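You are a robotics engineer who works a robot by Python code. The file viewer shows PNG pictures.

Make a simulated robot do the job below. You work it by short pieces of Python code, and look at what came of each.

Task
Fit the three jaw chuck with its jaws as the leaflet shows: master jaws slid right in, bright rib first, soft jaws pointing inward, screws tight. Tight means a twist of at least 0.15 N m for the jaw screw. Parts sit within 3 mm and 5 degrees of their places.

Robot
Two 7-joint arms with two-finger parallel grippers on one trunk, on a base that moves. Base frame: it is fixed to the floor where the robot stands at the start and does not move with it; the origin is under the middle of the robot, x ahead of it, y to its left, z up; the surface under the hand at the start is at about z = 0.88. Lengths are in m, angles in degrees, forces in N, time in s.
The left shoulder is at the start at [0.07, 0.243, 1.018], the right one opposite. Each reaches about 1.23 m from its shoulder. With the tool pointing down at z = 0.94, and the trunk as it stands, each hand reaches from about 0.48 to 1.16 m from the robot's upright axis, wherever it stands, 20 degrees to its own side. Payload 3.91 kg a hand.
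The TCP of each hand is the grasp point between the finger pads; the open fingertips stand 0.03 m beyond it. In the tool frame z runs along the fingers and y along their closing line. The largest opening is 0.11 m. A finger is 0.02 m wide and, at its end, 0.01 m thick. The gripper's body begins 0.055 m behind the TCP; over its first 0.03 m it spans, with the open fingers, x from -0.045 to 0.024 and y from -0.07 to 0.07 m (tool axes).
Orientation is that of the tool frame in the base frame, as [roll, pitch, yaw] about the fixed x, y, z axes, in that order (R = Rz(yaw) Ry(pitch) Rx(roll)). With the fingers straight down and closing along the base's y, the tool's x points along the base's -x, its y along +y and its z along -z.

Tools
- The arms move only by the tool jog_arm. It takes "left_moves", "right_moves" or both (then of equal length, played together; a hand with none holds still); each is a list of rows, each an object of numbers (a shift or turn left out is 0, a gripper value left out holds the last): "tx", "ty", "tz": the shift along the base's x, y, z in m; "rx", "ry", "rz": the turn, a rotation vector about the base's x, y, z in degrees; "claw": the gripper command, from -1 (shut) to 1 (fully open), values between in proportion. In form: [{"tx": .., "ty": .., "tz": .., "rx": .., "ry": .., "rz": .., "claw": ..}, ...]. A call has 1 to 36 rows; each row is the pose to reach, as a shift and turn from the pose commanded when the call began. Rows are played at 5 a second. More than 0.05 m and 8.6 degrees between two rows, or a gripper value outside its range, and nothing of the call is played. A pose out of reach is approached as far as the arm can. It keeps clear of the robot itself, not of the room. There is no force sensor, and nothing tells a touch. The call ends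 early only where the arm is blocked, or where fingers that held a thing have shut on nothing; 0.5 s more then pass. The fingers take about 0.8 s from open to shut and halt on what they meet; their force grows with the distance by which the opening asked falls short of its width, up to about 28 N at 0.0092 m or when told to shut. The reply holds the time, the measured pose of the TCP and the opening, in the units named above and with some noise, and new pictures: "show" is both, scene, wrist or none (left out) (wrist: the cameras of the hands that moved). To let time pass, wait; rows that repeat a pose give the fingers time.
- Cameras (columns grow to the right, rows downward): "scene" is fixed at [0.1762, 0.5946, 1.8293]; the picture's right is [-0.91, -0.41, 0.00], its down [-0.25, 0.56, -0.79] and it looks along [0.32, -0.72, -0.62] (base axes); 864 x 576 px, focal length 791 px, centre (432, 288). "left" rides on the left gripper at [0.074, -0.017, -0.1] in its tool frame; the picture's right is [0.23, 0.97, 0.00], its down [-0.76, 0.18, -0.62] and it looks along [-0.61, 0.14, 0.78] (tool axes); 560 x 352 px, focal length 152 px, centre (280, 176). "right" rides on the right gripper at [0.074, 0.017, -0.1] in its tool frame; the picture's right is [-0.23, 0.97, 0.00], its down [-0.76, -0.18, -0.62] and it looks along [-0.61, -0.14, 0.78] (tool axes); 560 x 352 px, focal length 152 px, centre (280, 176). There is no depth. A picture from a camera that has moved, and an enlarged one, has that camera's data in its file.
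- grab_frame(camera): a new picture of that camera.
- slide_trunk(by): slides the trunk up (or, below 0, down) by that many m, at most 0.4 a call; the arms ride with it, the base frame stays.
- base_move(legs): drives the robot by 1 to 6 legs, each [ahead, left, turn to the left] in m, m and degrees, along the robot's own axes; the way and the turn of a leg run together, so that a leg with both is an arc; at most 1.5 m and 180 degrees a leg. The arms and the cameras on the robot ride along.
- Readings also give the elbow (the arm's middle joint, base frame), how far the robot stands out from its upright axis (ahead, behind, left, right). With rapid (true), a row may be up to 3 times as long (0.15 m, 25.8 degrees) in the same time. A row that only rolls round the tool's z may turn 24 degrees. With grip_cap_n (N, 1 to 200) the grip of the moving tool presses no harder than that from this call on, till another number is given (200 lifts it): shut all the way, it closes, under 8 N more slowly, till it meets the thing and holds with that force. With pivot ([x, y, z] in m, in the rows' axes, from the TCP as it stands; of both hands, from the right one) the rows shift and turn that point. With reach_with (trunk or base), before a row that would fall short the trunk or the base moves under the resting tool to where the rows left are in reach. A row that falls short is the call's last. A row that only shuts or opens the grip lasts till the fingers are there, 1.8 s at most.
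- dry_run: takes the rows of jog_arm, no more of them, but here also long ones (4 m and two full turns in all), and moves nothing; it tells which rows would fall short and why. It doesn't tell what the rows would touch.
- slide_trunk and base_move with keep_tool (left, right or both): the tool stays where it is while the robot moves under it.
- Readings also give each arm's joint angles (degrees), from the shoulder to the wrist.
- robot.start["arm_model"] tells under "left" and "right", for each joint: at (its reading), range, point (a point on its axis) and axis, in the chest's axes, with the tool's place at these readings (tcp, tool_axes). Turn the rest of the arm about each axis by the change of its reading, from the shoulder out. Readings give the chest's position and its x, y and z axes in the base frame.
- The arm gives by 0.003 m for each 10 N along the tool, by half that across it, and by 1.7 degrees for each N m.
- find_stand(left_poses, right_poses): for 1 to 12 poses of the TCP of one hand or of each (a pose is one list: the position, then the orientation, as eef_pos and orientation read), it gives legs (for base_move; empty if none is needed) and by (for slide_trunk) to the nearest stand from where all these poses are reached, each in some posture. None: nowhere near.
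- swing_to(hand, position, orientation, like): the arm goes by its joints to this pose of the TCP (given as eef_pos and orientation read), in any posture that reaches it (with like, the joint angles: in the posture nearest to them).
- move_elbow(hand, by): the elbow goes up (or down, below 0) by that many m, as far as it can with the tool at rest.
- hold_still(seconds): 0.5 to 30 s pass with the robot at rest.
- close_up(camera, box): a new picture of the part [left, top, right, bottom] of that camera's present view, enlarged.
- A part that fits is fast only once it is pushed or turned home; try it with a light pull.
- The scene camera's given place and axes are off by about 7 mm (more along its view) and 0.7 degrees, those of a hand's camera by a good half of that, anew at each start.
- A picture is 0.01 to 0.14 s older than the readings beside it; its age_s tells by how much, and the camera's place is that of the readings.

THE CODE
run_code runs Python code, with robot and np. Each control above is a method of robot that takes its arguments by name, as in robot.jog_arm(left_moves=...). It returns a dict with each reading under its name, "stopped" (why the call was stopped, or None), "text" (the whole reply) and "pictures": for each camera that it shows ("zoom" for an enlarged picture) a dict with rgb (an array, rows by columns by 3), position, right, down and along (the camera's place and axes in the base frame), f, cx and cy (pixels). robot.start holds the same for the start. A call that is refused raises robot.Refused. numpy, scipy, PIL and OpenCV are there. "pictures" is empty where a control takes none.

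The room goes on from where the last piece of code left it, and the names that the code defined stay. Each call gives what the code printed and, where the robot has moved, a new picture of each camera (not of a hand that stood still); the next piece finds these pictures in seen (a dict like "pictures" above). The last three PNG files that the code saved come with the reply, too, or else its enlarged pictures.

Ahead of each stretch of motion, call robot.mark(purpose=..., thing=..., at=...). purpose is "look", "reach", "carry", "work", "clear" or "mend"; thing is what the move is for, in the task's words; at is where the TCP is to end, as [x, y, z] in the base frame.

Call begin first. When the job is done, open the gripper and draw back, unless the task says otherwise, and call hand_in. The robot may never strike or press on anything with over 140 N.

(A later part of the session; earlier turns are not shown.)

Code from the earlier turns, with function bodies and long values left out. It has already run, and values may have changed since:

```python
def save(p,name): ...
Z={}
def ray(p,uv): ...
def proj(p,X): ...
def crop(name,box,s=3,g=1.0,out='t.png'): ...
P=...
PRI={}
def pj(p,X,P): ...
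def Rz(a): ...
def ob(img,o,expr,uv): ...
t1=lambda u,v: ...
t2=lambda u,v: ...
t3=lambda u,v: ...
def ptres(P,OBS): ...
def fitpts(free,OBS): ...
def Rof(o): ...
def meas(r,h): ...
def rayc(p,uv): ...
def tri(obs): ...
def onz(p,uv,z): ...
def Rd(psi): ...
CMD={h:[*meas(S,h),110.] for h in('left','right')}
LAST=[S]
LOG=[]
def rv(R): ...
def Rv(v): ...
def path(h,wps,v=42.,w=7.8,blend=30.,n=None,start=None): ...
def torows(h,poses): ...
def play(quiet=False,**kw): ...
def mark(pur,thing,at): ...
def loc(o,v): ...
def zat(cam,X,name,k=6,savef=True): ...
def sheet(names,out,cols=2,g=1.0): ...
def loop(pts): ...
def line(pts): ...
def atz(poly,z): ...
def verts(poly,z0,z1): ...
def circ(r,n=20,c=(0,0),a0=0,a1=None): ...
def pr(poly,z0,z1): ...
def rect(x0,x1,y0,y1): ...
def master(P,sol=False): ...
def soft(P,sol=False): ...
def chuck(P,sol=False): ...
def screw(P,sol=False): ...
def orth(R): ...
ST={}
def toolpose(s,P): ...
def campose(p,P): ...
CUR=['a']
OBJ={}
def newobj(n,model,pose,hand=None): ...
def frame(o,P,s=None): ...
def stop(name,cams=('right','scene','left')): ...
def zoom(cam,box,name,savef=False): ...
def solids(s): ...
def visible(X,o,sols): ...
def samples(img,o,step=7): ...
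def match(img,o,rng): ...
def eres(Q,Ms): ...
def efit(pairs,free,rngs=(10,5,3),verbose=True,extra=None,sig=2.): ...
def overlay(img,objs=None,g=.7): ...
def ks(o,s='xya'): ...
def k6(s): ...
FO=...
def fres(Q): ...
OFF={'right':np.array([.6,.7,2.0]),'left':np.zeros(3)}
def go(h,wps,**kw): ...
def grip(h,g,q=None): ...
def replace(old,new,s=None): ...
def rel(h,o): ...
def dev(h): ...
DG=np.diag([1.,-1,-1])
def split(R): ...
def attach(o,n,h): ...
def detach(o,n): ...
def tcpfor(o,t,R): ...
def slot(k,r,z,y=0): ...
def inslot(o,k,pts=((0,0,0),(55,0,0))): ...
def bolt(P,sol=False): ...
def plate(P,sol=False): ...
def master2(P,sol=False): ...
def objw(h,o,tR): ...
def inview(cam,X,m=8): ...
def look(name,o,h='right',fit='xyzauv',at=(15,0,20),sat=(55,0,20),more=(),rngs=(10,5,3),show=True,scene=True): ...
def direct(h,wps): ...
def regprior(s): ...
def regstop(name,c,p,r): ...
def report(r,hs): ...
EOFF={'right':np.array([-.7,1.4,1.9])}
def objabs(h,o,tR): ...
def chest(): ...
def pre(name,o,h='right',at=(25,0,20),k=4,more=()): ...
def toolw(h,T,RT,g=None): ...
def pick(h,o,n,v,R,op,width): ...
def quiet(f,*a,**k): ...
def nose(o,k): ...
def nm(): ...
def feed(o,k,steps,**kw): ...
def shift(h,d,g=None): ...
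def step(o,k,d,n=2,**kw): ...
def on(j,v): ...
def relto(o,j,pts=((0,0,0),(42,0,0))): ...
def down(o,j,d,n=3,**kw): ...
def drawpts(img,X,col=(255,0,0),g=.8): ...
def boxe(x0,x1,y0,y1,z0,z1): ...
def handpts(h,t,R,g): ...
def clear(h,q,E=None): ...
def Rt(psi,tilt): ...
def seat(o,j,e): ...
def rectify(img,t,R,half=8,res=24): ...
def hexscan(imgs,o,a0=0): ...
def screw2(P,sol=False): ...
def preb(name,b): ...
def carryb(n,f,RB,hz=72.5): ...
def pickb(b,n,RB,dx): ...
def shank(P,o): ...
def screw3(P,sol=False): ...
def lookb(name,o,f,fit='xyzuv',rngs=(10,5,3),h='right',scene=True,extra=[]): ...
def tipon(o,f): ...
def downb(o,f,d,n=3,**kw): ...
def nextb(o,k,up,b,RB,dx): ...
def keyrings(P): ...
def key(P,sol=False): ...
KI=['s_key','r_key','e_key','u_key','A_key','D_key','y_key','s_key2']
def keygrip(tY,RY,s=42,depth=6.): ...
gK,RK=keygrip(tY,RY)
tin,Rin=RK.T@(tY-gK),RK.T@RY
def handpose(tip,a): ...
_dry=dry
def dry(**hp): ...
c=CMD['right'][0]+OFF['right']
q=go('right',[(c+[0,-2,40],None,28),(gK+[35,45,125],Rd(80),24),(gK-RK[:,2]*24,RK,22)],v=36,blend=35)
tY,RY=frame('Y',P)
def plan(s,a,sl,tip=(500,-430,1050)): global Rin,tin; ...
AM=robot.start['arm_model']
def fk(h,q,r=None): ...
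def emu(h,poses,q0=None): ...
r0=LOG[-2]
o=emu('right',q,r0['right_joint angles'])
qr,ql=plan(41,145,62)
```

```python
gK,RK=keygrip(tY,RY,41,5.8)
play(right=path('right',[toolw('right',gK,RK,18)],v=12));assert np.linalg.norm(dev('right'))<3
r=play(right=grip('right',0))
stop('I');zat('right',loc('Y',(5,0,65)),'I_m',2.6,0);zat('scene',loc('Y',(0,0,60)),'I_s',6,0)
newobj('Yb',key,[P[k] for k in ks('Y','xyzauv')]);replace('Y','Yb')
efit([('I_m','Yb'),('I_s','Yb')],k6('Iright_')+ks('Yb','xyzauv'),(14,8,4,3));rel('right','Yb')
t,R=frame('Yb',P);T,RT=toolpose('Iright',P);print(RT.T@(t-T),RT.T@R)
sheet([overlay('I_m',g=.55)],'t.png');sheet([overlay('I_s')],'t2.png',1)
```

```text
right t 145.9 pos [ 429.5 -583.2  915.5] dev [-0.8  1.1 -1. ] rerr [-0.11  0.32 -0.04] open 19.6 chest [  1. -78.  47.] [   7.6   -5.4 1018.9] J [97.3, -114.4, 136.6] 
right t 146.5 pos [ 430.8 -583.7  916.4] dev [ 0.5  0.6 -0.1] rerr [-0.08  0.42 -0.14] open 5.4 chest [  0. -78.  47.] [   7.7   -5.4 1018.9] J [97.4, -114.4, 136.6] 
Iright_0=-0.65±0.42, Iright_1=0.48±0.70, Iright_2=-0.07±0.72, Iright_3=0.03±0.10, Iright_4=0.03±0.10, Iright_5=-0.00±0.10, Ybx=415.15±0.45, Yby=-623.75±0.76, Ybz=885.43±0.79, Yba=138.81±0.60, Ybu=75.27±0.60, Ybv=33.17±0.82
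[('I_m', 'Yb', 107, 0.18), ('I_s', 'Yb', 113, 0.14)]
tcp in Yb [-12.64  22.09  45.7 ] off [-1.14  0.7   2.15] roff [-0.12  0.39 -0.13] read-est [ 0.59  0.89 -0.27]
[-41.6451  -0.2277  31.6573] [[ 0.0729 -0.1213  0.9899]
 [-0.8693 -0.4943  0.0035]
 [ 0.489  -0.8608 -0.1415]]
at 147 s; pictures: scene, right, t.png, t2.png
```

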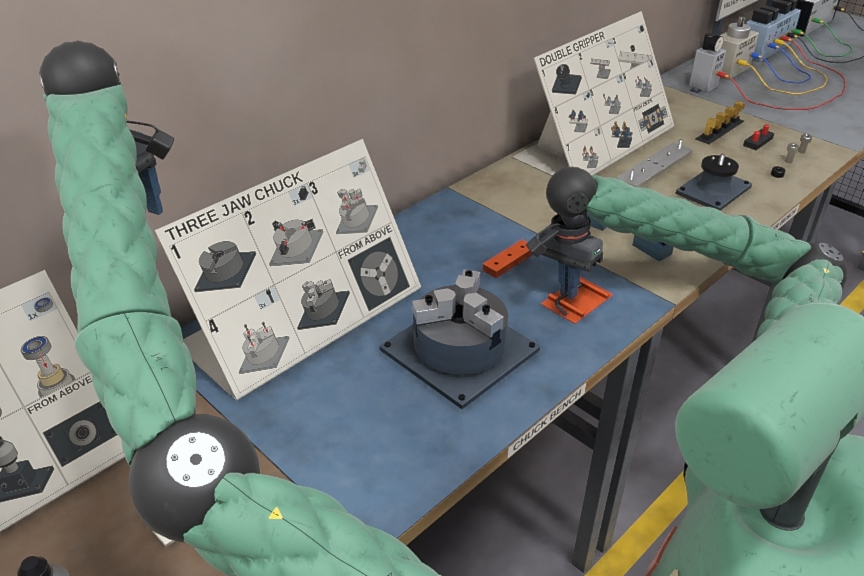

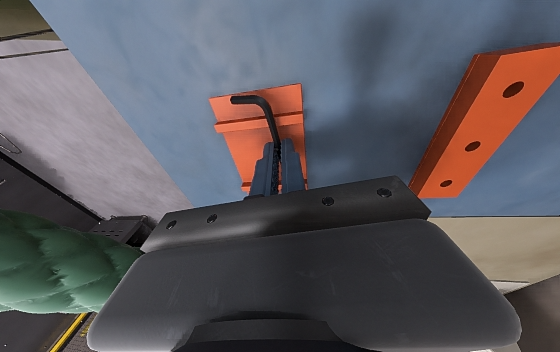

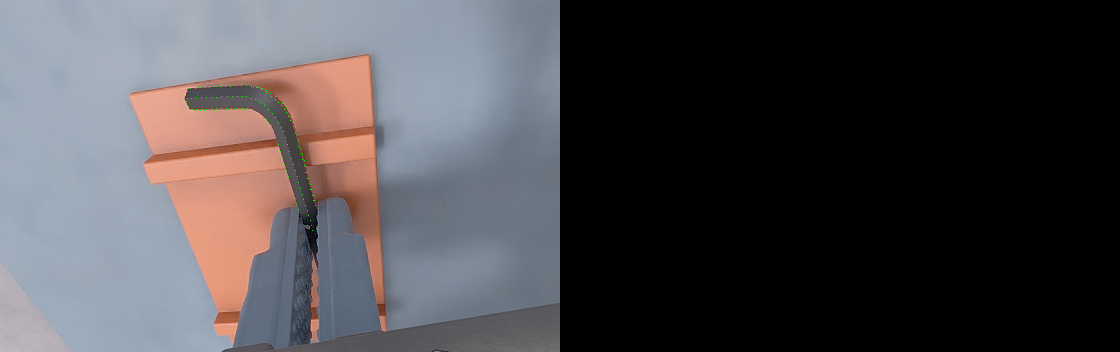

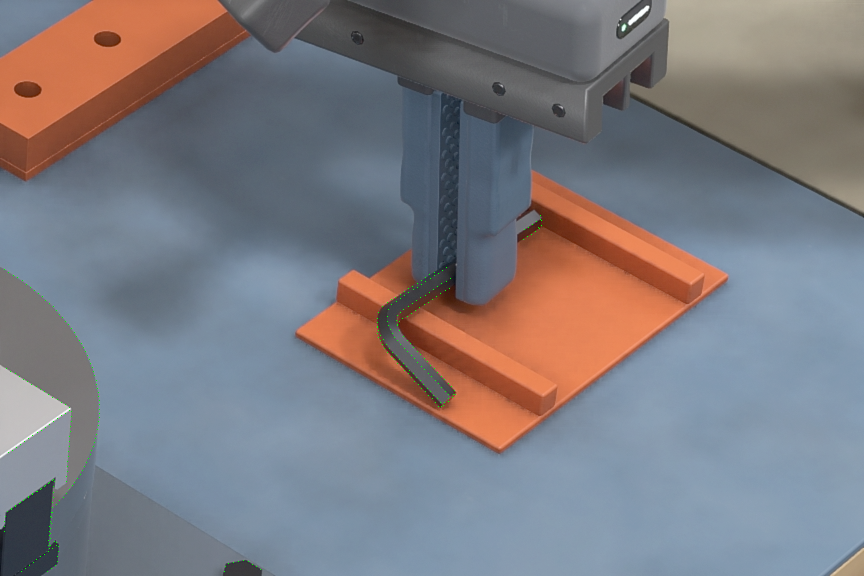

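```python
KEYCMD=list(CMD['right'])
attach('Yb','YR','right');tin,Rin=RT.T@(t-T),RT.T@R
tip=np.array([500,-420,1050.]);T,R=handpose(tip,145);c=CMD['right'][0]+OFF['right'];R0=CMD['right'][1];w=rv(R@R0.T)
OFF['left']=np.array([0,-.5,-.5])
qr=go('right',[(c+[3,9,45],Rv(.05*w)@R0),(T+[-25,-60,-10],Rv(.85*w)@R0),(T,R)],n=22)
L=tip+[0,0,92];ql=go('left',[(L+[40,60,100],Rd(315),28),(L+[0,0,55],Rd(325),26)],n=22)
dry(right=qr,left=ql);print(clear('left',ql).min())
mark('carry','hex key',T)
r=play(right=qr,left=ql);print(r['text'])
stop('J');zat('right',loc('YR',(5,0,80)),'J_r',2.6,0);zat('left',loc('YR',(5,0,60)),'J_l',4,0);zat('scene',loc('YR',(0,0,70)),'J_s',5,0);zat('left',loc('c',(0,0,30)),'J_lc',3,0);zat('right',loc('c',(0,0,30)),'J_rc',4,0)
sheet([overlay(i,g=.6) for i in('J_r','J_l','J_rc','J_lc')],'t.png');sheet([overlay('J_s')],'t2.png',1)
```

```text
22 every row is in reach
94.0
left t 152.5 pos [ 497.2 -418.7 1199.5] dev [-2.8  1.3  2.5] rerr [ 0.34  0.13 -0.  ] open 25.0 chest [  0. -57.  68.] [   6.5   -6.8 1017.3] J [-35.4, 83.5, 46.6] 
right t 152.5 pos [ 498.1 -444.5 1096.5] dev [0.4 0.8 0.8] rerr [-0.25  0.18 -0.02] open 5.4 chest [  0. -57.  68.] [   6.5   -6.8 1017.3] J [160.3, -67.4, 120.4] 
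time_s: 152.5
left_eef_pos: [0.4972, -0.4187, 1.1995]
left_orientation: [-179.8, 0.3, -35.0]
left_opening: 0.025
left_joint angles: [141.7, -13.5, -100.9, 76.6, -35.4, 83.5, 46.6]
left_elbow: [0.3941, 0.0803, 1.4205]
right_eef_pos: [0.4981, -0.4445, 1.0965]
right_orientation: [179.7, -81.6, 84.9]
right_opening: 0.0054
right_joint angles: [-30.0, 76.9, 52.2, 122.5, 160.3, -67.4, 120.4]
right_elbow: [0.0415, -0.7763, 0.9253]
left joints allow a turn about the tool's z of: [230.0, -10.0]
right joints allow a turn about the tool's z of: [50.0, -340.0]
trunk travel left (down, up): [-0.463, 0.477]
robot x, y, heading: [0.0004, -0.0005, 0.0]
stands out: [0.594, 0.27, 0.318, 0.867]
chest position: [0.0065, -0.0068, 1.0173]
chest axes: [[1.0, 0.0, -0.0057], [0.0, 1.0, 0.0068], [0.0057, -0.0068, 1.0]]
at 153 s; pictures: scene, right, left, t.png, t2.png
```

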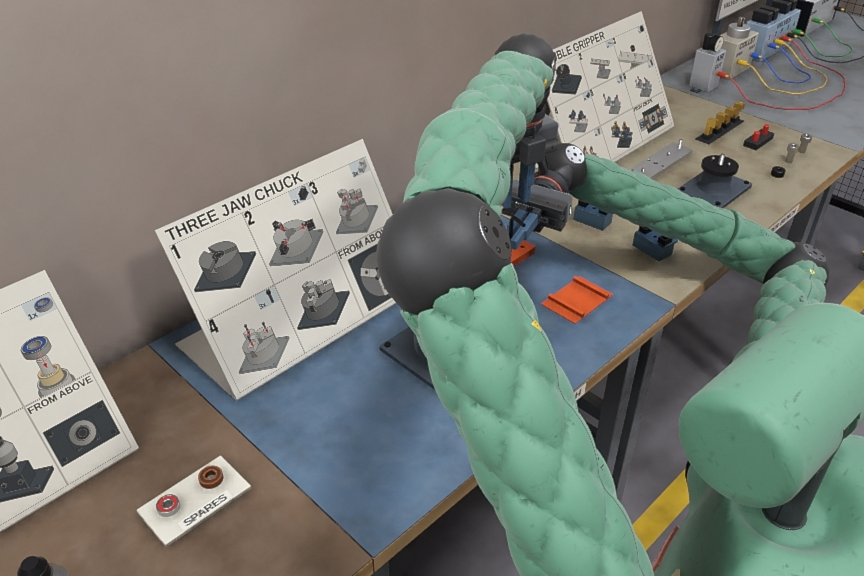

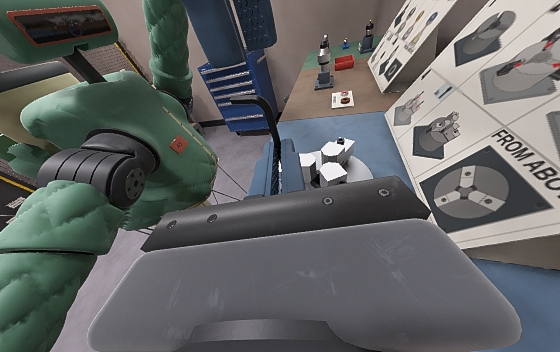

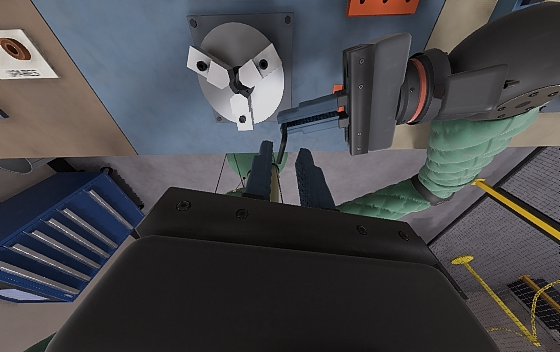

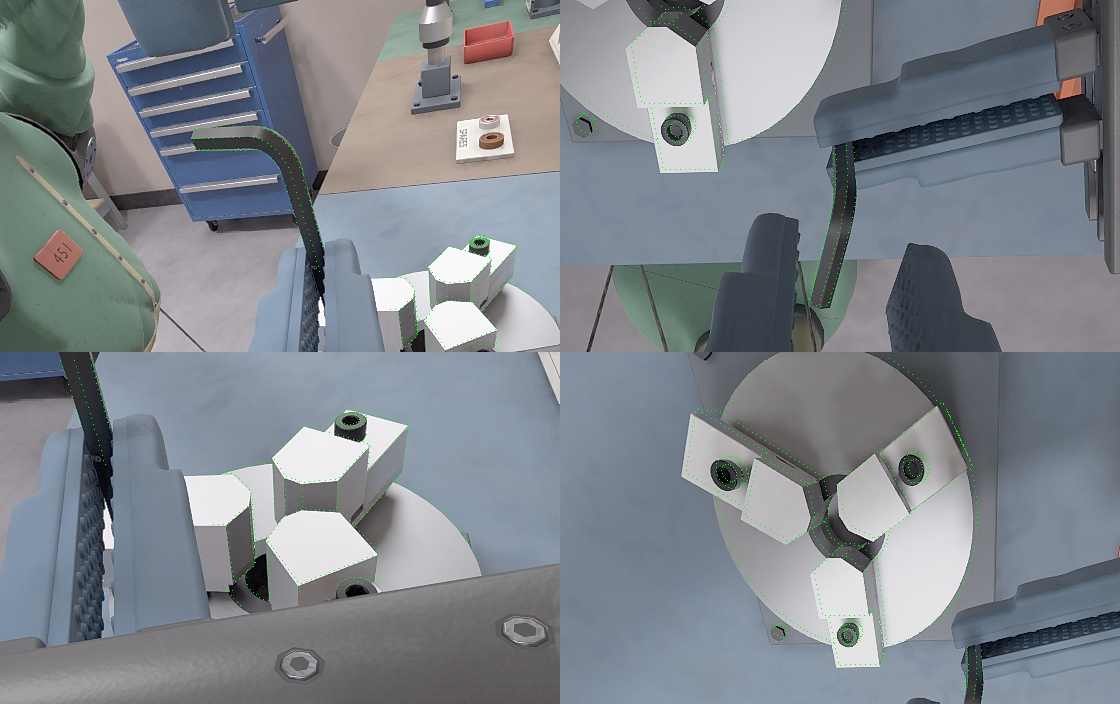

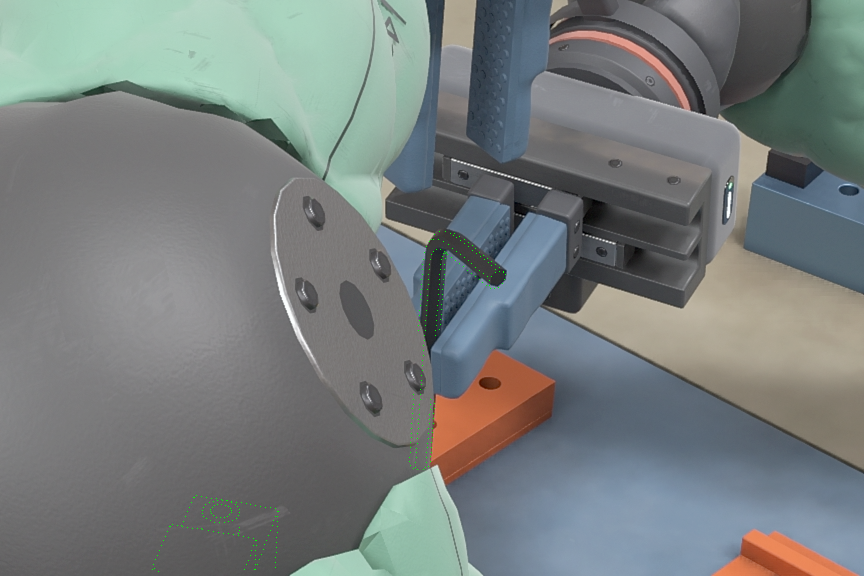

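```python
TL,RL=toolpose('Jleft',P)
zat('left',TL+RL@[0,0,30],'J_lf',6,0);zat('right',TL+RL@[0,0,30],'J_rf',5,0)
JE=[('J_lc',o) for o in('c','C0','F1','F2','F3')]+[('J_l',o) for o in('c','C0','F3')]
for j,(a,b) in enumerate([(1,1),(1,-1),(-1,1),(-1,-1)]):
    X=loc('c',(89*a,89*b,-67))
    if inview('left',X):zat('left',X,f'J_b{j}',6,0);JE+=[(f'J_b{j}','C0'),(f'J_b{j}','c')]
Z['J_s']['mask']=lambda U:U[:,1]<340
Z['J_rc']['mask']=lambda U:U[:,1]<270-(U[:,0]-200)*.17
efit(JE,k6('Jleft_')+k6('left'),(14,8,4,3),extra=fres)
JE+=[('J_rc',o) for o in('c','F1','F2','F3')]+[('J_r','YR'),('J_l','YR'),('J_s','YR'),('J_rc','YR')]
efit(JE,k6('Jleft_')+k6('left')+k6('Jright_')+ks('YR','xyzauv'),(8,4,3),extra=fres)
TL,RL=toolpose('Jleft',P);g=ST['Jleft']['open']/2+P['fy']
FE=np.vstack([line([(P['fw'],s*g,0),(P['fw'],s*g,30),(-P['fw'],s*g,30),(-P['fw'],s*g,0)]) for s in(1,-1)])@RL.T+TL
sheet([drawpts('J_lf',FE,g=.55),drawpts('J_rf',FE,g=.55),overlay('J_lf',g=.5),overlay('J_rf',g=.5)],'t.png');sheet([drawpts('J_s',FE)],'t2.png',1)
rel('left','YR')
```

```text
Jleft_0=-0.32±0.31, Jleft_1=-1.58±0.29, Jleft_2=0.57±0.41, Jleft_3=-0.09±0.09, Jleft_4=0.05±0.09, Jleft_5=-0.17±0.08, left0=-4.83±0.35, left1=0.80±0.32, left2=-0.49±0.42, left3=0.19±0.10, left4=0.04±0.10, left5=0.39±0.09
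[('J_lc', 'c', 98, 0.08), ('J_lc', 'C0', 17, 0.13), ('J_lc', 'F1', 75, 0.5), ('J_lc', 'F2', 105, 0.22), ('J_lc', 'F3', 81, 0.17), ('J_l', 'c', 58, 0.07), ('J_l', 'C0', 17, 0.07), ('J_l', 'F3', 112, 0.2), ('J_b1', 'C0', 23, 0.13), ('J_b1', 'c', 68, 0.11), ('J_b2', 'C0', 40, 0.3), ('J_b2', 'c', 31, 0.17), ('J_b3', 'C0', 39, 0.35), ('J_b3', 'c', 46, 0.16)]
Jleft_0=-0.22±0.31, Jleft_1=-1.45±0.27, Jleft_2=0.59±0.41, Jleft_3=-0.09±0.09, Jleft_4=0.06±0.09, Jleft_5=-0.17±0.08, left0=-4.94±0.35, left1=0.79±0.32, left2=-0.49±0.42, left3=0.19±0.10, left4=0.07±0.10, left5=0.40±0.09, Jright_0=-0.14±0.13, Jright_1=0.61±0.35, Jright_2=1.32±0.31, Jright_3=0.07±0.08, Jright_4=-0.26±0.06, Jright_5=0.01±0.08, YRx=-41.38±0.19, YRy=0.13±0.46, YRz=30.67±0.74, YRa=60.48±0.46, YRu=71.37±0.56, YRv=40.32±0.48
[('J_lc', 'c', 98, 0.07), ('J_lc', 'C0', 17, 0.15), ('J_lc', 'F1', 75, 0.48), ('J_lc', 'F2', 105, 0.2), ('J_lc', 'F3', 81, 0.18), ('J_l', 'c', 58, 0.09), ('J_l', 'C0', 17, 0.13), ('J_l', 'F3', 113, 0.23), ('J_b1', 'C0', 23, 0.21), ('J_b1', 'c', 68, 0.13), ('J_b2', 'C0', 40, 0.29), ('J_b2', 'c', 31, 0.18), ('J_b3', 'C0', 39, 0.39), ('J_b3', 'c', 46, 0.17), ('J_rc', 'c', 37, 0.16), ('J_rc', 'F1', 55, 0.4), ('J_rc', 'F2', 98, 0.23), ('J_rc', 'F3', 50, 0.31), ('J_r', 'YR', 96, 0.33), ('J_l', 'YR', 91, 0.26), ('J_s', 'YR', 97, 0.34), ('J_rc', 'YR', 28, 0.32)]
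tcp in YR [  3.23  -0.07 148.33] off [-2.25  1.26  1.3 ] roff [ 0.17  0.2  -0.13] read-est [-0.55 -0.46  0.7 ]
at 153 s; pictures: t.png, t2.png
```

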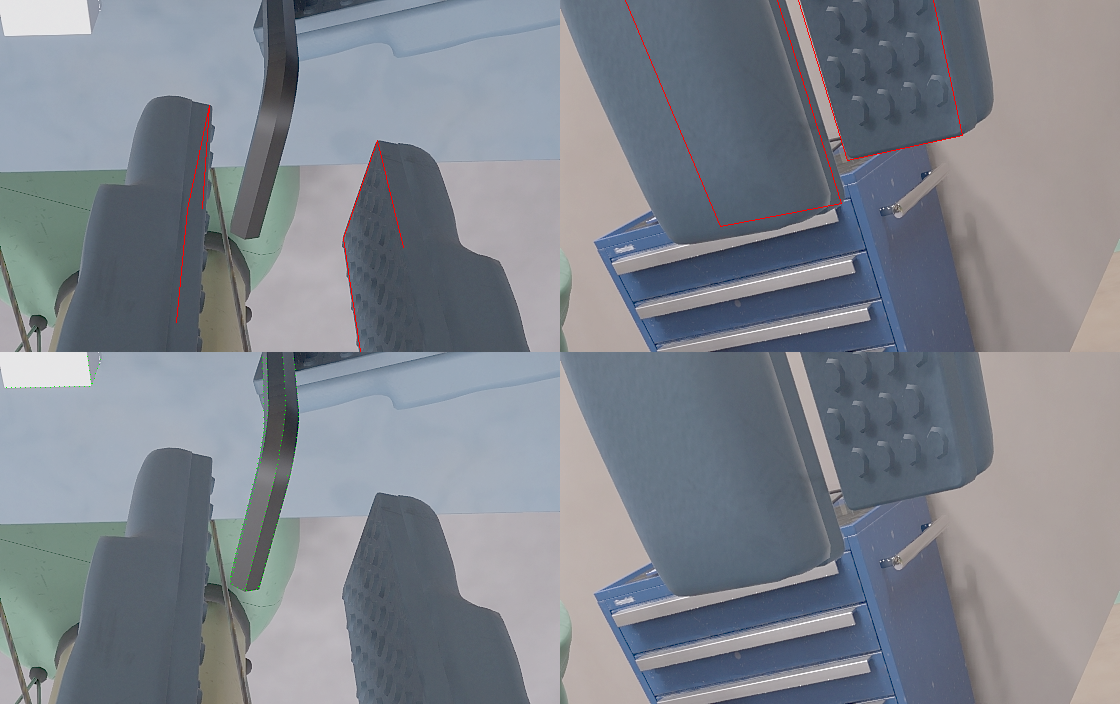

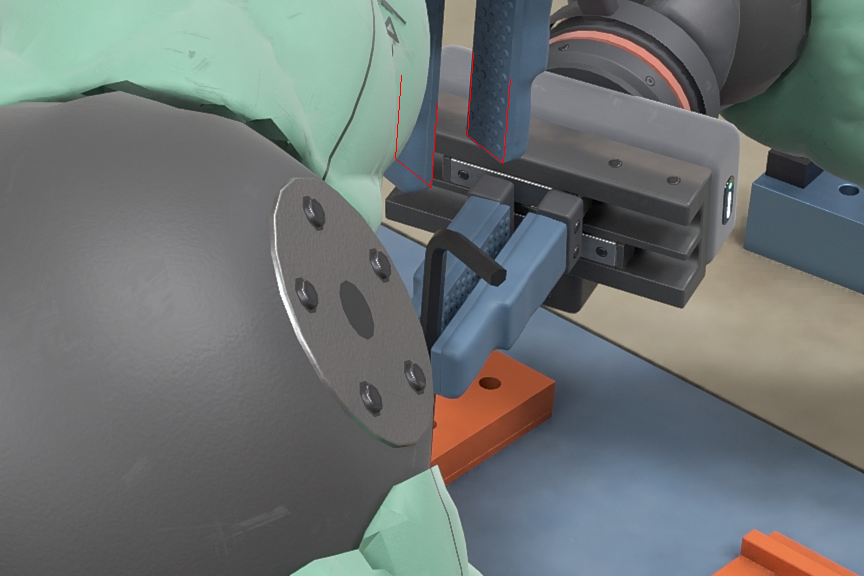

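```python
FO+=[('J_lf','left',1,1,(377,141)),('J_lf','left',-1,1,(343,243)),('J_lf','left',1,-1,(210,105))]
t,R=frame('YR',P);print(rv(R@Rz(-145)))
mark('reach','hex key',loc('YR',(0,0,92)))
q=path('left',[toolw('left',loc('YR',(0,0,92.5)),R@Rz(180)@DG,20)],v=16);dry(left=q);play(left=q)
def lookk(name,o,fit='xyzauv',rngs=(8,4,3),sat=45):
    stop(name);E=[];ims=[name+'_r',name+'_l',name+'_rc',name+'_lc']
    zat('right',loc(o,(5,0,sat+30)),ims[0],2.6,0);zat('left',loc(o,(5,0,sat)),ims[1],4,0);zat('right',loc('c',(0,0,30)),ims[2],4,0);zat('left',loc('c',(0,0,30)),ims[3],2.5,0)
    E=[(i,x) for i in ims[1:] for x in(o,'c','C0','F1','F2','F3')]+[(ims[0],o)]
    for k in fit:PRI[o+k]=(P[o+k],.5)
    efit(E,k6(name+'left_')+k6(name+'right_')+ks(o,fit),rngs);sheet([overlay(i,g=.55) for i in ims],'t.png');return E
E=lookk('K','YR');rel('left','YR')
def keyin(h,o):
    t,R=frame(o,P);T,RT=toolpose(CUR[0]+h,P);print('key in',h,'tip',(RT.T@(t-T)).round(2),'top',(RT.T@(t+R[:,2]*92-T)).round(2),'x',(RT.T@R[:,0]).round(3))
keyin('left','YR')
```

```text
[-0.3253 -0.1457  0.0205]
6 every row is in reach
left t 154.2 pos [ 500.1 -420.4 1141.5] dev [-2.7  1.8  0.3] rerr [ 0.08  0.27 -0.05] open 20.8 chest [  0. -59.  70.] [   6.6   -7.  1017.1] J [-36.8, 77.6, 47.8] 
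Kleft_0=0.43±0.23, Kleft_1=-1.63±0.23, Kleft_2=0.16±0.26, Kleft_3=-0.05±0.08, Kleft_4=0.05±0.07, Kleft_5=-0.04±0.07, Kright_0=0.25±0.22, Kright_1=0.66±0.34, Kright_2=1.74±0.39, Kright_3=0.03±0.08, Kright_4=-0.11±0.08, Kright_5=0.05±0.08, YRx=-41.29±0.43, YRy=0.18±0.38, YRz=30.63±0.37, YRa=60.51±0.34, YRu=71.18±0.31, YRv=40.12±0.39
[('K_l', 'YR', 88, 0.1), ('K_l', 'c', 42, 0.13), ('K_l', 'C0', 9, 0.46), ('K_l', 'F3', 103, 0.29), ('K_rc', 'YR', 17, 0.66), ('K_rc', 'c', 37, 0.31), ('K_rc', 'F1', 55, 0.33), ('K_rc', 'F2', 98, 0.31), ('K_rc', 'F3', 49, 0.31), ('K_lc', 'YR', 16, 0.16), ('K_lc', 'c', 91, 0.1), ('K_lc', 'C0', 24, 0.31), ('K_lc', 'F1', 73, 0.39), ('K_lc', 'F2', 113, 0.15), ('K_lc', 'F3', 82, 0.18), ('K_r', 'YR', 22, 0.56)]
tcp in YR [ 1.04  0.11 91.29] off [-2.62  1.09  0.4 ] roff [ 0.02  0.34 -0.13] read-est [-0.03  0.23 -0.59]
key in left tip [ 0.66 -0.62 91.29] top [ 1.04 -0.11 -0.71] x [-1.     0.002 -0.004]
at 154 s; pictures: scene, left, t.png
```

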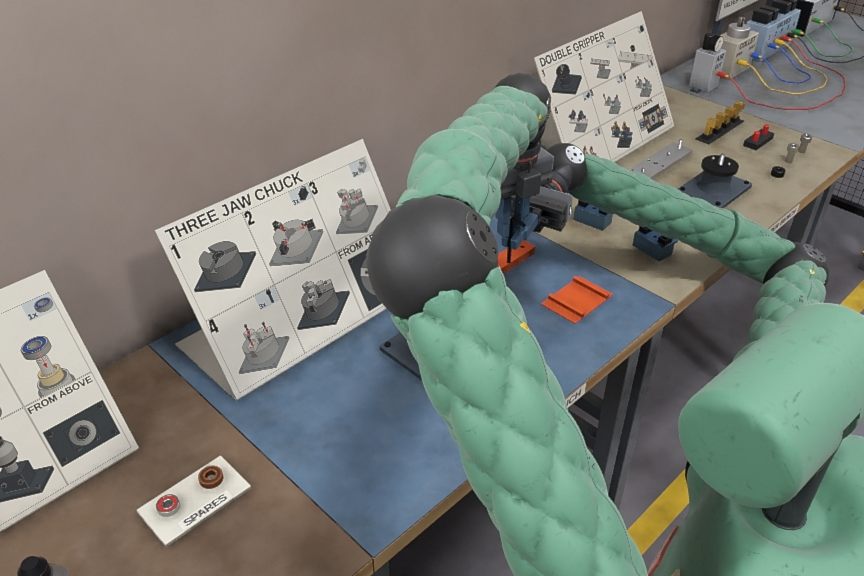

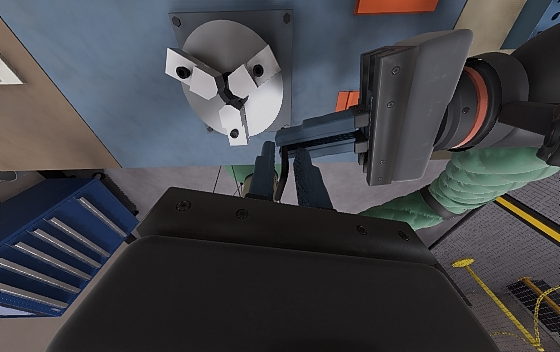

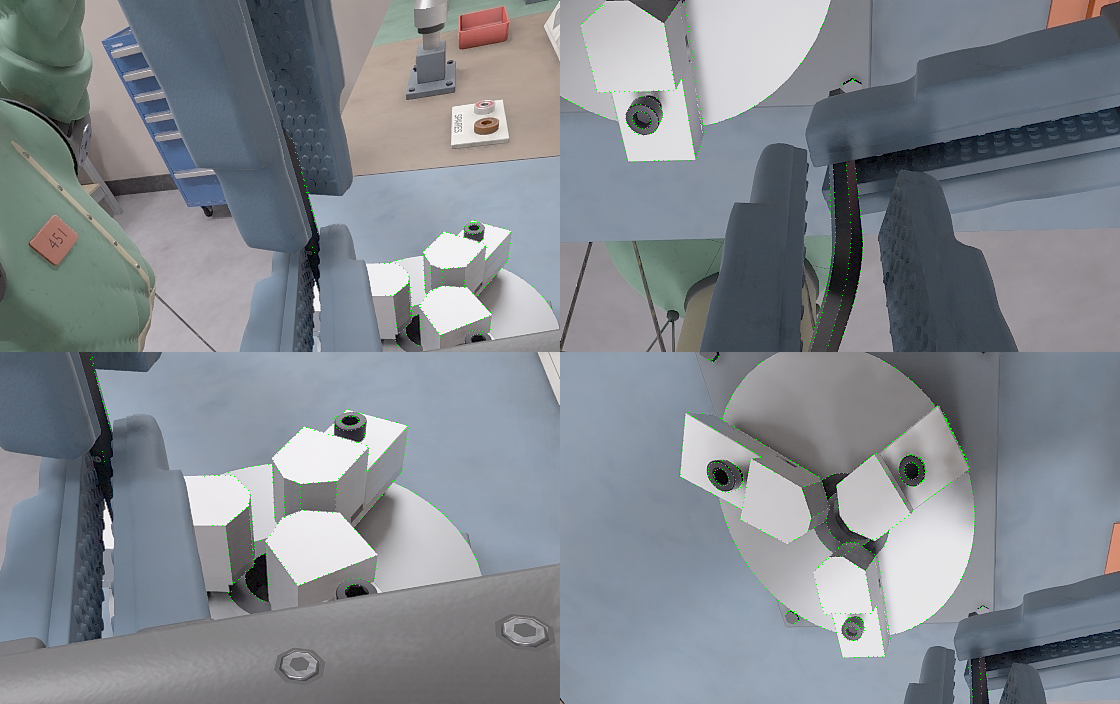

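```python
r=play(left=grip('left',0,[shift('left',CMD['left'][1][:,0]*.45,14)]));assert 4<r['left_opening']*1000<7
HAND={h:list(CMD[h]) for h in CMD};HANDKEY=frame('YR',P)
stop('L');attach('YR','YL','left');P.update(YLx=.2,YLy=0.,YLz=91.3,YLa=180.,YLu=0.,YLv=0.)
mark('clear','hex key',CMD['right'][0]-CMD['right'][1][:,2]*90)
r=play(right=grip('right',30))
r=play(right=path('right',[shift('right',-CMD['right'][1][:,2]*90)],v=28))
OFF['left']=np.array([-2.6,1.2,.4]);EOFF['left']=OFF['left'].copy()
for k,f in(('K1','F1'),('K2','F2'),('K3','F3')):P[k+'u']=P[k+'v']=0.
efit([('H_c','K1'),('H_c','K2'),('H_c','K3'),('G_k2','K2'),('G_k3','K3'),('E_k3','K3')]+[(i,k) for i in('J_lc','K_lc','K_rc') for k in('K1','K2','K3')],ks('K1','xyz')+ks('K2','xyz')+ks('K3','xyz'),(4,3))
for k,f in(('K1','F1'),('K2','F2'),('K3','F3')):tipon(k,f)
T,RT=objabs('left','YL',(loc('K1',(0,0,5)),Rz(39+180)));mark('carry','hex key',T-[0,0,9])
q=path('left',[(T+[0,0,22],Rz(-8)@RT),(T,RT)],v=20,blend=25);dry(left=q);r=play(left=q);print(r['text'])
def looks(name,k,fit='',kfit='',rngs=(8,4,3),show=True):
    stop(name,('left','right'));n=[name+x for x in('_l','_r','_lc','_rc')];X=loc(k,(0,0,3))
    zat('left',X,n[0],6,0);zat('right',X,n[1],6,0);zat('left',(loc('c',(0,0,0))+X)/2,n[2],2.6,0);zat('right',loc('c',(0,0,50)),n[3],3.5,0)
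    E=[(i,x) for i in n for x in('YL','c','C0','F1','F2','F3',k)]
    for a in fit:PRI['YL'+a]=(P['YL'+a],.5)
    for a in kfit:PRI[k+a]=(P[k+a],1.)
    efit(E,k6(name+'left_')+k6(name+'right_')+ks('YL',fit)+ks(k,kfit),rngs)
    if show:sheet([overlay(i,g=.55) for i in n],'t.png')
    return E
def keyon(k):
    t,R=frame('YL',P);v=t-loc(k,(0,0,0));a=split(R);print('tip-',k,v.round(2),'hex diff',round((a[0]-P[k+'a']+30)%60-30,1),'lean',np.degrees(R[:2,2]).round(2),'head h',round(P[k+'z']-P['F'+k[1]+'z']-26.8,2));return v
E=looks('M','K1','xyzuv');keyon('K1');keyin('left','YL');rel('left','K1');ME=list(E)
```

```text
left t 155.1 pos [ 500.7 -421.1 1142.7] dev [-2.4  1.4  1.5] rerr [ 0.32  0.1  -0.05] open 5.5 chest [  0. -58.  70.] [   6.5   -7.1 1017.1] J [-36.9, 77.8, 47.8] 
right t 155.9 pos [ 498.4 -444.2 1094.8] dev [ 0.7  1.1 -0.9] rerr [-0.06  0.12 -0.22] open 30.1 chest [  0. -59.  69.] [   6.6   -6.9 1017.1] J [160.4, -67.2, 120.2] 
right t 157.5 pos [ 490.8 -533.  1108. ] dev [ 1.5  1.  -0.4] rerr [-0.06  0.13 -0.12] open 30.1 chest [  0. -58.  72.] [   6.5   -7.2 1017.2] J [160.5, -78.6, 121.5] 
K1x=567.90±0.11, K1y=-415.50±0.13, K1z=1012.13±0.19, K2x=602.15±0.06, K2y=-326.12±0.06, K2z=1012.19±0.13, K3x=507.57±0.06, K3y=-341.69±0.05, K3z=1012.23±0.14
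[('H_c', 'K1', 44, 0.64), ('H_c', 'K2', 54, 0.47), ('H_c', 'K3', 53, 0.48), ('G_k2', 'K2', 100, 0.98), ('G_k3', 'K3', 77, 0.88), ('E_k3', 'K3', 76, 0.63), ('J_lc', 'K1', 55, 0.25), ('J_lc', 'K2', 55, 0.16), ('J_lc', 'K3', 55, 0.3), ('K_lc', 'K1', 54, 0.3), ('K_lc', 'K2', 55, 0.24), ('K_lc', 'K3', 55, 0.38), ('K_rc', 'K1', 13, 0.35), ('K_rc', 'K2', 48, 0.28)]
K1 head [ 0.06  0.17 14.31] tip [  0.15   0.13 -23.69] hex 39.0
K2 head [-0.41  0.16 14.43] tip [ -0.41   0.16 -23.57] hex 38.9
K3 head [-0.02  0.22 14.52] tip [ -0.05   0.26 -23.48] hex 39.0
13 every row is in reach
left t 160.7 pos [ 568.9 -416.  1108.5] dev [ 1.2 -0.4  0.1] rerr [ 0.06 -0.08 -0.1 ] open 5.5 chest [  0. -61.  73.] [   6.2   -7.2 1016.4] J [-36.3, 76.6, 115.7] 
time_s: 160.7
left_eef_pos: [0.5689, -0.416, 1.1085]
left_orientation: [-180.0, -0.1, 38.9]
left_opening: 0.0055
left_joint angles: [137.6, -15.1, -109.1, 76.5, -36.3, 76.6, 115.7]
left_elbow: [0.4261, 0.0679, 1.3878]
right_eef_pos: [0.4909, -0.5329, 1.1078]
right_orientation: [179.5, -81.8, 84.9]
right_opening: 0.0301
right_joint angles: [-29.3, 74.0, 56.1, 114.5, 160.6, -78.6, 121.5]
right_elbow: [0.0305, -0.7715, 0.902]
left joints allow a turn about the tool's z of: [300.0, 0.0]
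trunk travel left (down, up): [-0.463, 0.477]
robot x, y, heading: [0.0004, -0.0005, 0.0]
stands out: [0.637, 0.27, 0.319, 0.855]
chest position: [0.0062, -0.0072, 1.0164]
chest axes: [[1.0, 0.0, -0.0061], [0.0, 1.0, 0.0073], [0.0061, -0.0073, 1.0]]
Mleft_0=-0.13±0.11, Mleft_1=-1.13±0.12, Mleft_2=1.29±0.18, Mleft_3=0.02±0.05, Mleft_4=-0.00±0.05, Mleft_5=-0.04±0.05, Mright_0=-0.97±0.21, Mright_1=0.84±0.25, Mright_2=0.94±0.30, Mright_3=0.08±0.06, Mright_4=-0.09±0.06, Mright_5=0.01±0.06, YLx=0.23±0.20, YLy=-0.09±0.10, YLz=91.99±0.30, YLu=-0.25±0.18, YLv=0.08±0.30
[('M_l', 'YL', 59, 0.14), ('M_l', 'c', 71, 0.15), ('M_l', 'C0', 46, 0.32), ('M_l', 'F1', 149, 0.43), ('M_l', 'F3', 33, 0.41), ('M_l', 'K1', 44, 0.55), ('M_r', 'YL', 107, 0.09), ('M_r', 'c', 95, 0.33), ('M_r', 'C0', 5, 1.14), ('M_r', 'F1', 83, 0.69), ('M_r', 'F2', 90, 0.28), ('M_r', 'F3', 74, 0.26), ('M_r', 'K1', 49, 0.53), ('M_lc', 'YL', 27, 0.15), ('M_lc', 'c', 97, 0.14), ('M_lc', 'C0', 28, 0.21), ('M_lc', 'F1', 93, 0.24), ('M_lc', 'F2', 64, 0.39), ('M_lc', 'F3', 109, 0.33), ('M_lc', 'K1', 44, 0.33), ('M_rc', 'YL', 89, 0.23), ('M_rc', 'c', 60, 0.2), ('M_rc', 'C0', 5, 0.71), ('M_rc', 'F1', 53, 0.34), ('M_rc', 'F2', 52, 0.19), ('M_rc', 'F3', 57, 0.19), ('M_rc', 'K1', 49, 0.42)]
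tip- K1 [-0.01 -0.73  4.15] hex diff -0.1 lean [ 0.26 -0.32] head h 14.25
key in left tip [ 0.23 -0.09 91.99] top [ 0.11  0.32 -0.01] x [-1.    -0.     0.001]
tcp in K1 [-0.58 -0.91 96.14] off [-2.32  0.25  0.24] roff [ 0.08  0.16 -0.09] read-est [0.88 0.57 0.23]
at 161 s; pictures: scene, right, left, t.png
```

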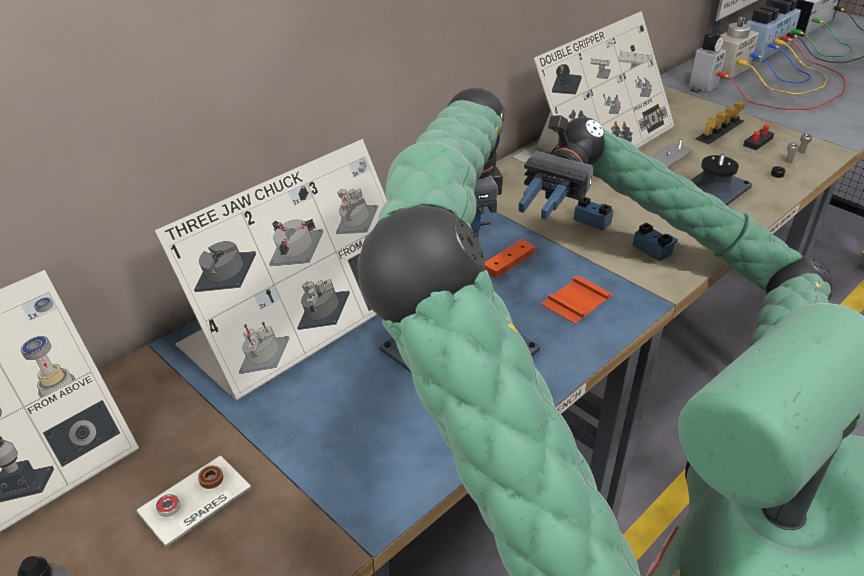

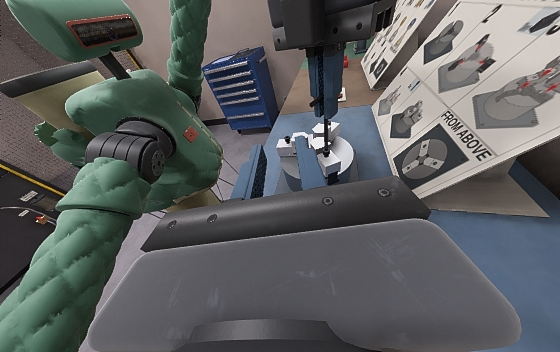

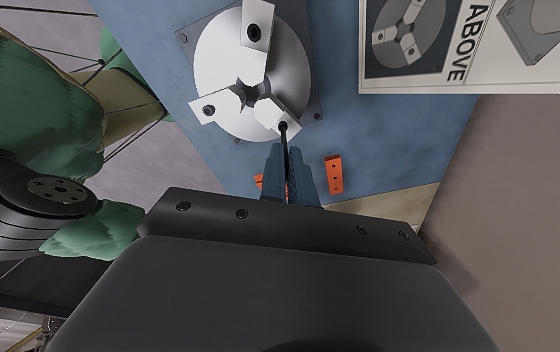

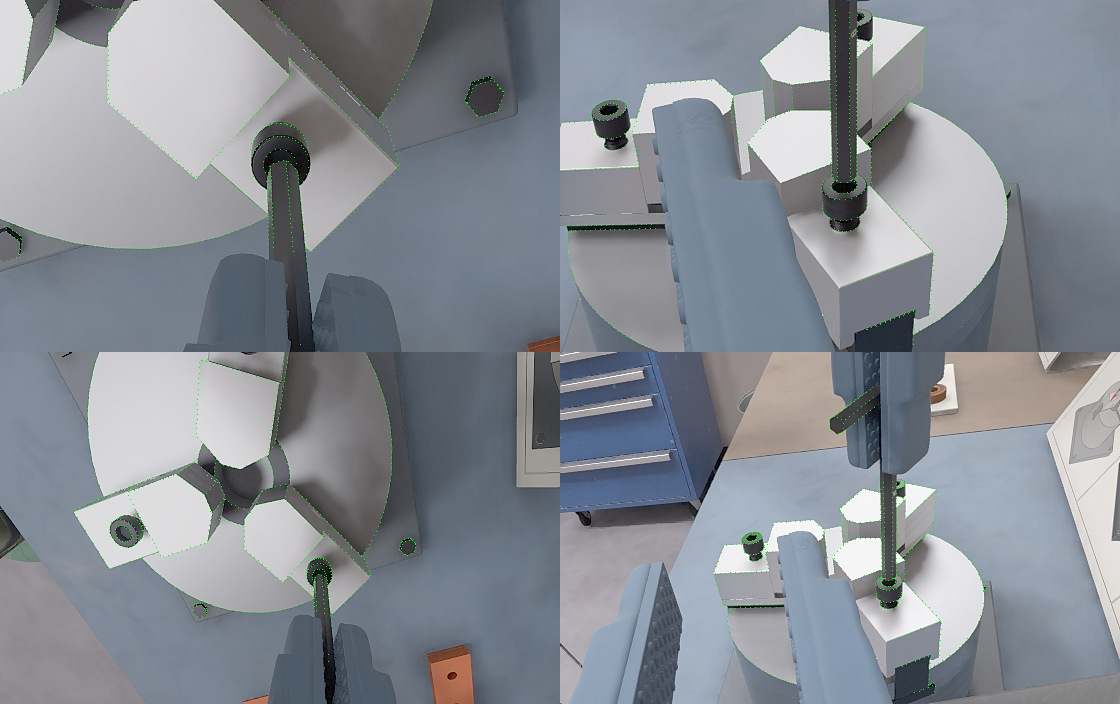

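```python
def downk(k,d,n=3,turn=0,**kw):
    e0=quiet(keyon,k);d=np.array(d,float);u=np.arange(1,n+1)/n;fz=u*u*(3-2*u);fx=np.minimum(1,u*2.4);c=CMD['left']
    play(left=[(c[0]+d*[a,a,b],Rz(turn*a)@c[1],0) for a,b in zip(fx,fz)])
    quiet(looks,nm(),k,**kw);e=keyon(k);print('  miss',(e-e0-d).round(2));return e,e-e0-d
mark('work','jaw screw',loc('K1',(0,0,88)))
e,m=downk('K1',(0,.5,-7))
```

```text
left t 161.8 pos [ 568.5 -416.1 1101.6] dev [ 0.8 -1.   0.2] rerr [ 0.06 -0.08 -0.1 ] open 5.5 chest [  1. -61.  72.] [   6.2   -7.2 1016.4] J [-36.5, 76.0, 115.8] 
tip- K1 [ 0.09 -0.11 -2.38] hex diff -0.1 lean [ 0.25 -0.34] head h 14.25
  miss [0.1  0.12 0.47]
at 162 s; pictures: scene, left, t.png
```

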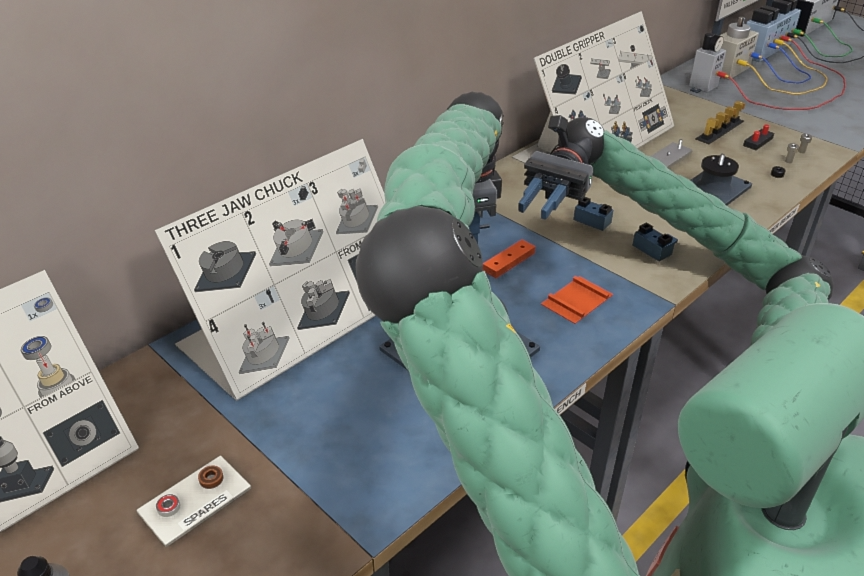

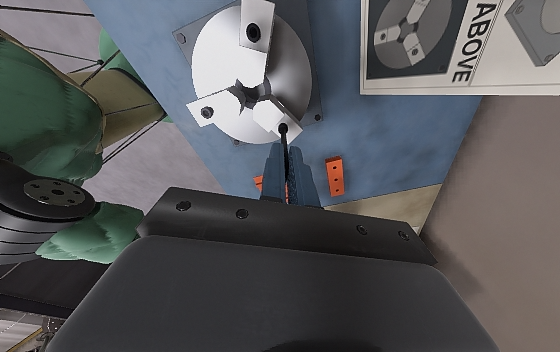

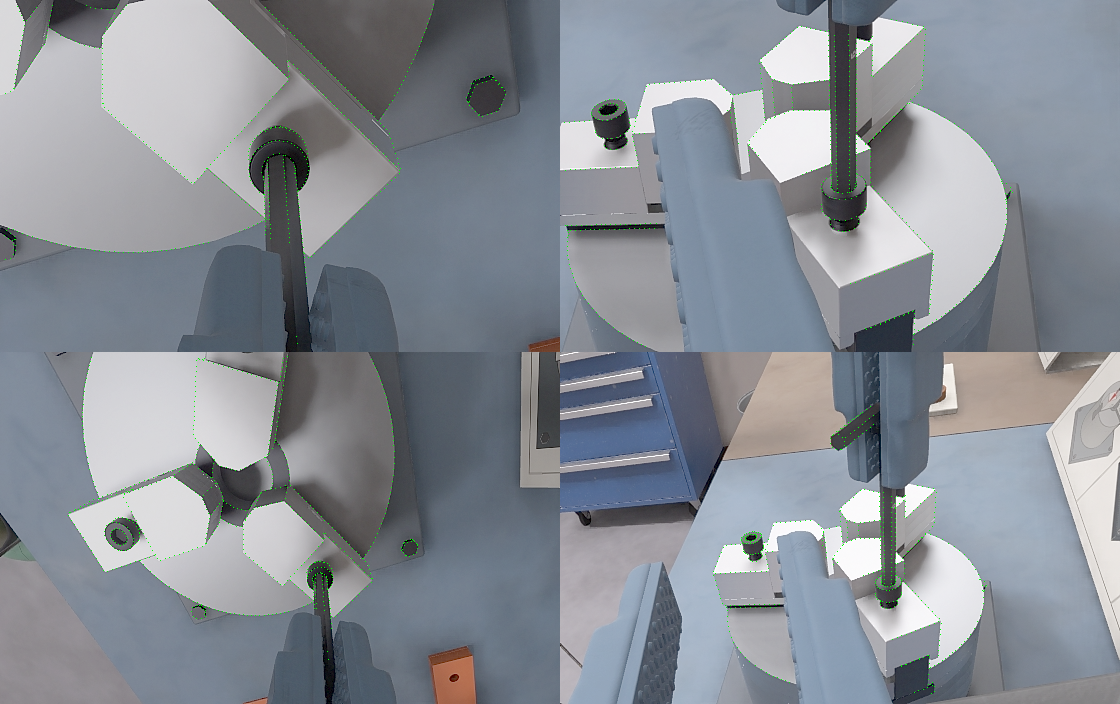

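```python
e,m=downk('K1',(0,0,-4),n=2)
def prof(total,vmax=22.):
    N=int(np.ceil(abs(total)/vmax+min(1.6,.6+abs(total)/vmax)));ta=min(1.6,N/2);tt=np.linspace(0,N,N*40+1);cs=np.cumsum(np.minimum(1,np.minimum(tt,N-tt)/ta));return (cs/cs[-1])[40::40]
def rolls(seq,**kw):
    c=CMD['left'];rows=[dict(tx=float(d[0])/1000,ty=float(d[1])/1000,tz=float(d[2])/1000,rz=float(a),claw=-1) for d,a in seq]
    r=robot.jog_arm(left_moves=rows,**kw);LAST[0]=r;LOG.append(r);CMD['left']=[c[0]+np.array(seq[-1][0],float),Rz(seq[-1][1])@c[1],0]
    report(r,['left'])
    if r['stopped']:print(r['text']);raise RuntimeError('stopped')
    return r
q=[(CMD['left'][0],Rz(-276*f)@CMD['left'][1],0) for f in prof(276)];dry(left=q);print(clear('left',q).min())
r=rolls([((0,0,0),-276*f) for f in prof(276,18)]);print(r['text'])
E=looks('N','K1',kfit='xyz',rngs=(10,6,4,3));keyon('K1')
```

```text
left t 162.4 pos [ 569.3 -415.1 1099.4] dev [1.6 0.  2. ] rerr [-0.08 -0.06 -0.1 ] open 5.5 chest [  0. -61.  72.] [   6.3   -7.2 1016.5] J [-36.6, 75.7, 115.9] 
tip- K1 [ 0.09  0.14 -4.59] hex diff -0.1 lean [ 0.27 -0.2 ] head h 14.25
  miss [0.   0.25 1.79]
15 left hand would fall short: row 10, 11, 12, 13, 14, 15 (row 10: the arm would meet the robot's body; short by 0.0 m and 112.0 degrees; another posture of the arm reaches the last pose; with reach_with the robot looks for a place from which the rows are in reach)
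Traceback (most recent call last):
  File "code78", line 10, in <module>
    q=[(CMD['left'][0],Rz(-276*f)@CMD['left'][1],0) for f in prof(276)];dry(left=q);print(clear('left',q).min())
                                                                        ~~~^^^^^^^^
  File "code66", line 3, in dry
    r=_dry(**hp);assert 'every row' in r['text'];return r
                        ^^^^^^^^^^^^^^^^^^^^^^^^
AssertionError
at 162 s; pictures: scene, t.png
```

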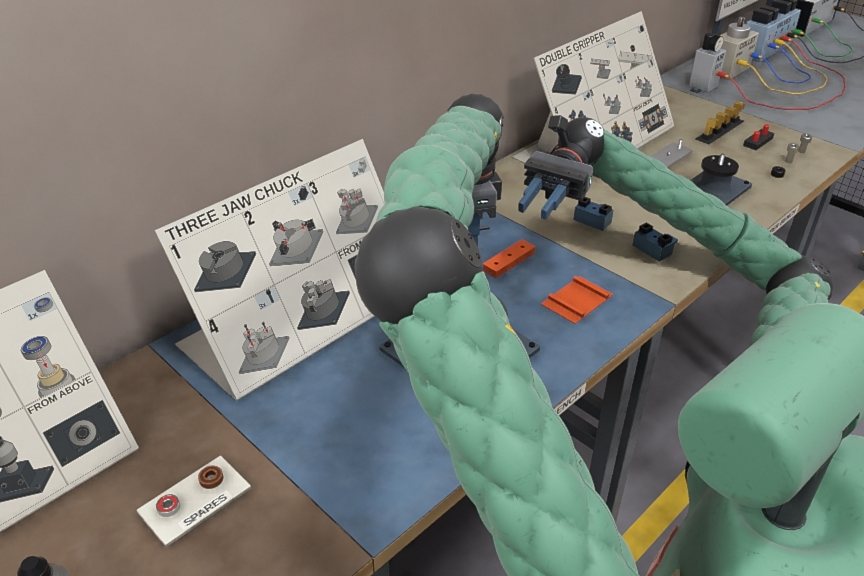

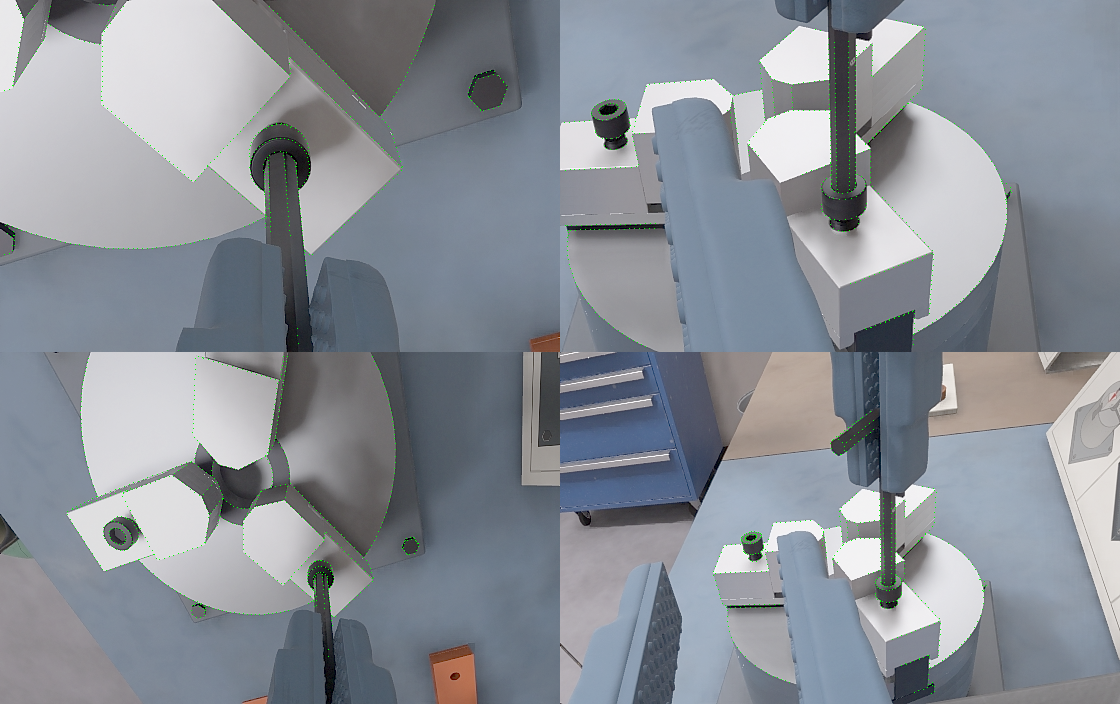

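```python
def dryroll(angs,d=(0,0,0)):
    r=robot.dry_run(left_moves=[dict(tx=d[0]/1000,ty=d[1]/1000,tz=d[2]/1000,rz=float(a)) for a in angs]);print(len(angs),r['text']);return r
dryroll(-276*prof(276));dryroll(np.linspace(5,50,10));dryroll(np.r_[-276*prof(276),-276+300*prof(300)])
print(LAST[0]['text'])
for j,p in emu('left',q)[::3]:print(j.round(),p[3].round())
```

```text
15 every row is in reach
10 every row is in reach
31 every row is in reach
time_s: 162.4
left_eef_pos: [0.5693, -0.4151, 1.0994]
left_orientation: [179.9, 0.0, 38.9]
left_opening: 0.0055
left_joint angles: [137.3, -15.1, -109.4, 77.3, -36.6, 75.7, 115.9]
left_elbow: [0.4231, 0.0682, 1.3898]
right_eef_pos: [0.4908, -0.5329, 1.1079]
right_orientation: [179.5, -81.8, 84.9]
right_opening: 0.0301
right_joint angles: [-29.3, 73.9, 56.1, 114.5, 160.6, -78.6, 121.5]
right_elbow: [0.0305, -0.7715, 0.902]
left joints allow a turn about the tool's z of: [300.0, 0.0]
trunk travel left (down, up): [-0.463, 0.477]
robot x, y, heading: [0.0004, -0.0005, 0.0]
stands out: [0.637, 0.27, 0.319, 0.855]
chest position: [0.0063, -0.0072, 1.0165]
chest axes: [[1.0, 0.0, -0.0061], [0.0, 1.0, 0.0072], [0.0061, -0.0072, 1.0]]
[ 135.  -16. -109.   75.  -38.   77.  109.] [ 437.   59. 1372.]
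[ 127.  -14. -100.   75.  -50.   83.   56.] [ 486.   76. 1323.]
[119. -13. -91.  75. -60.  90.  -1.] [ 520.   81. 1272.]
[114. -13. -85.  75. -68.  95. -60.] [ 541.   80. 1229.]
[ 109.  -14.  -80.   75.  -73.  100. -120.] [ 554.   75. 1193.]
at 162 s; pictures: scene
```

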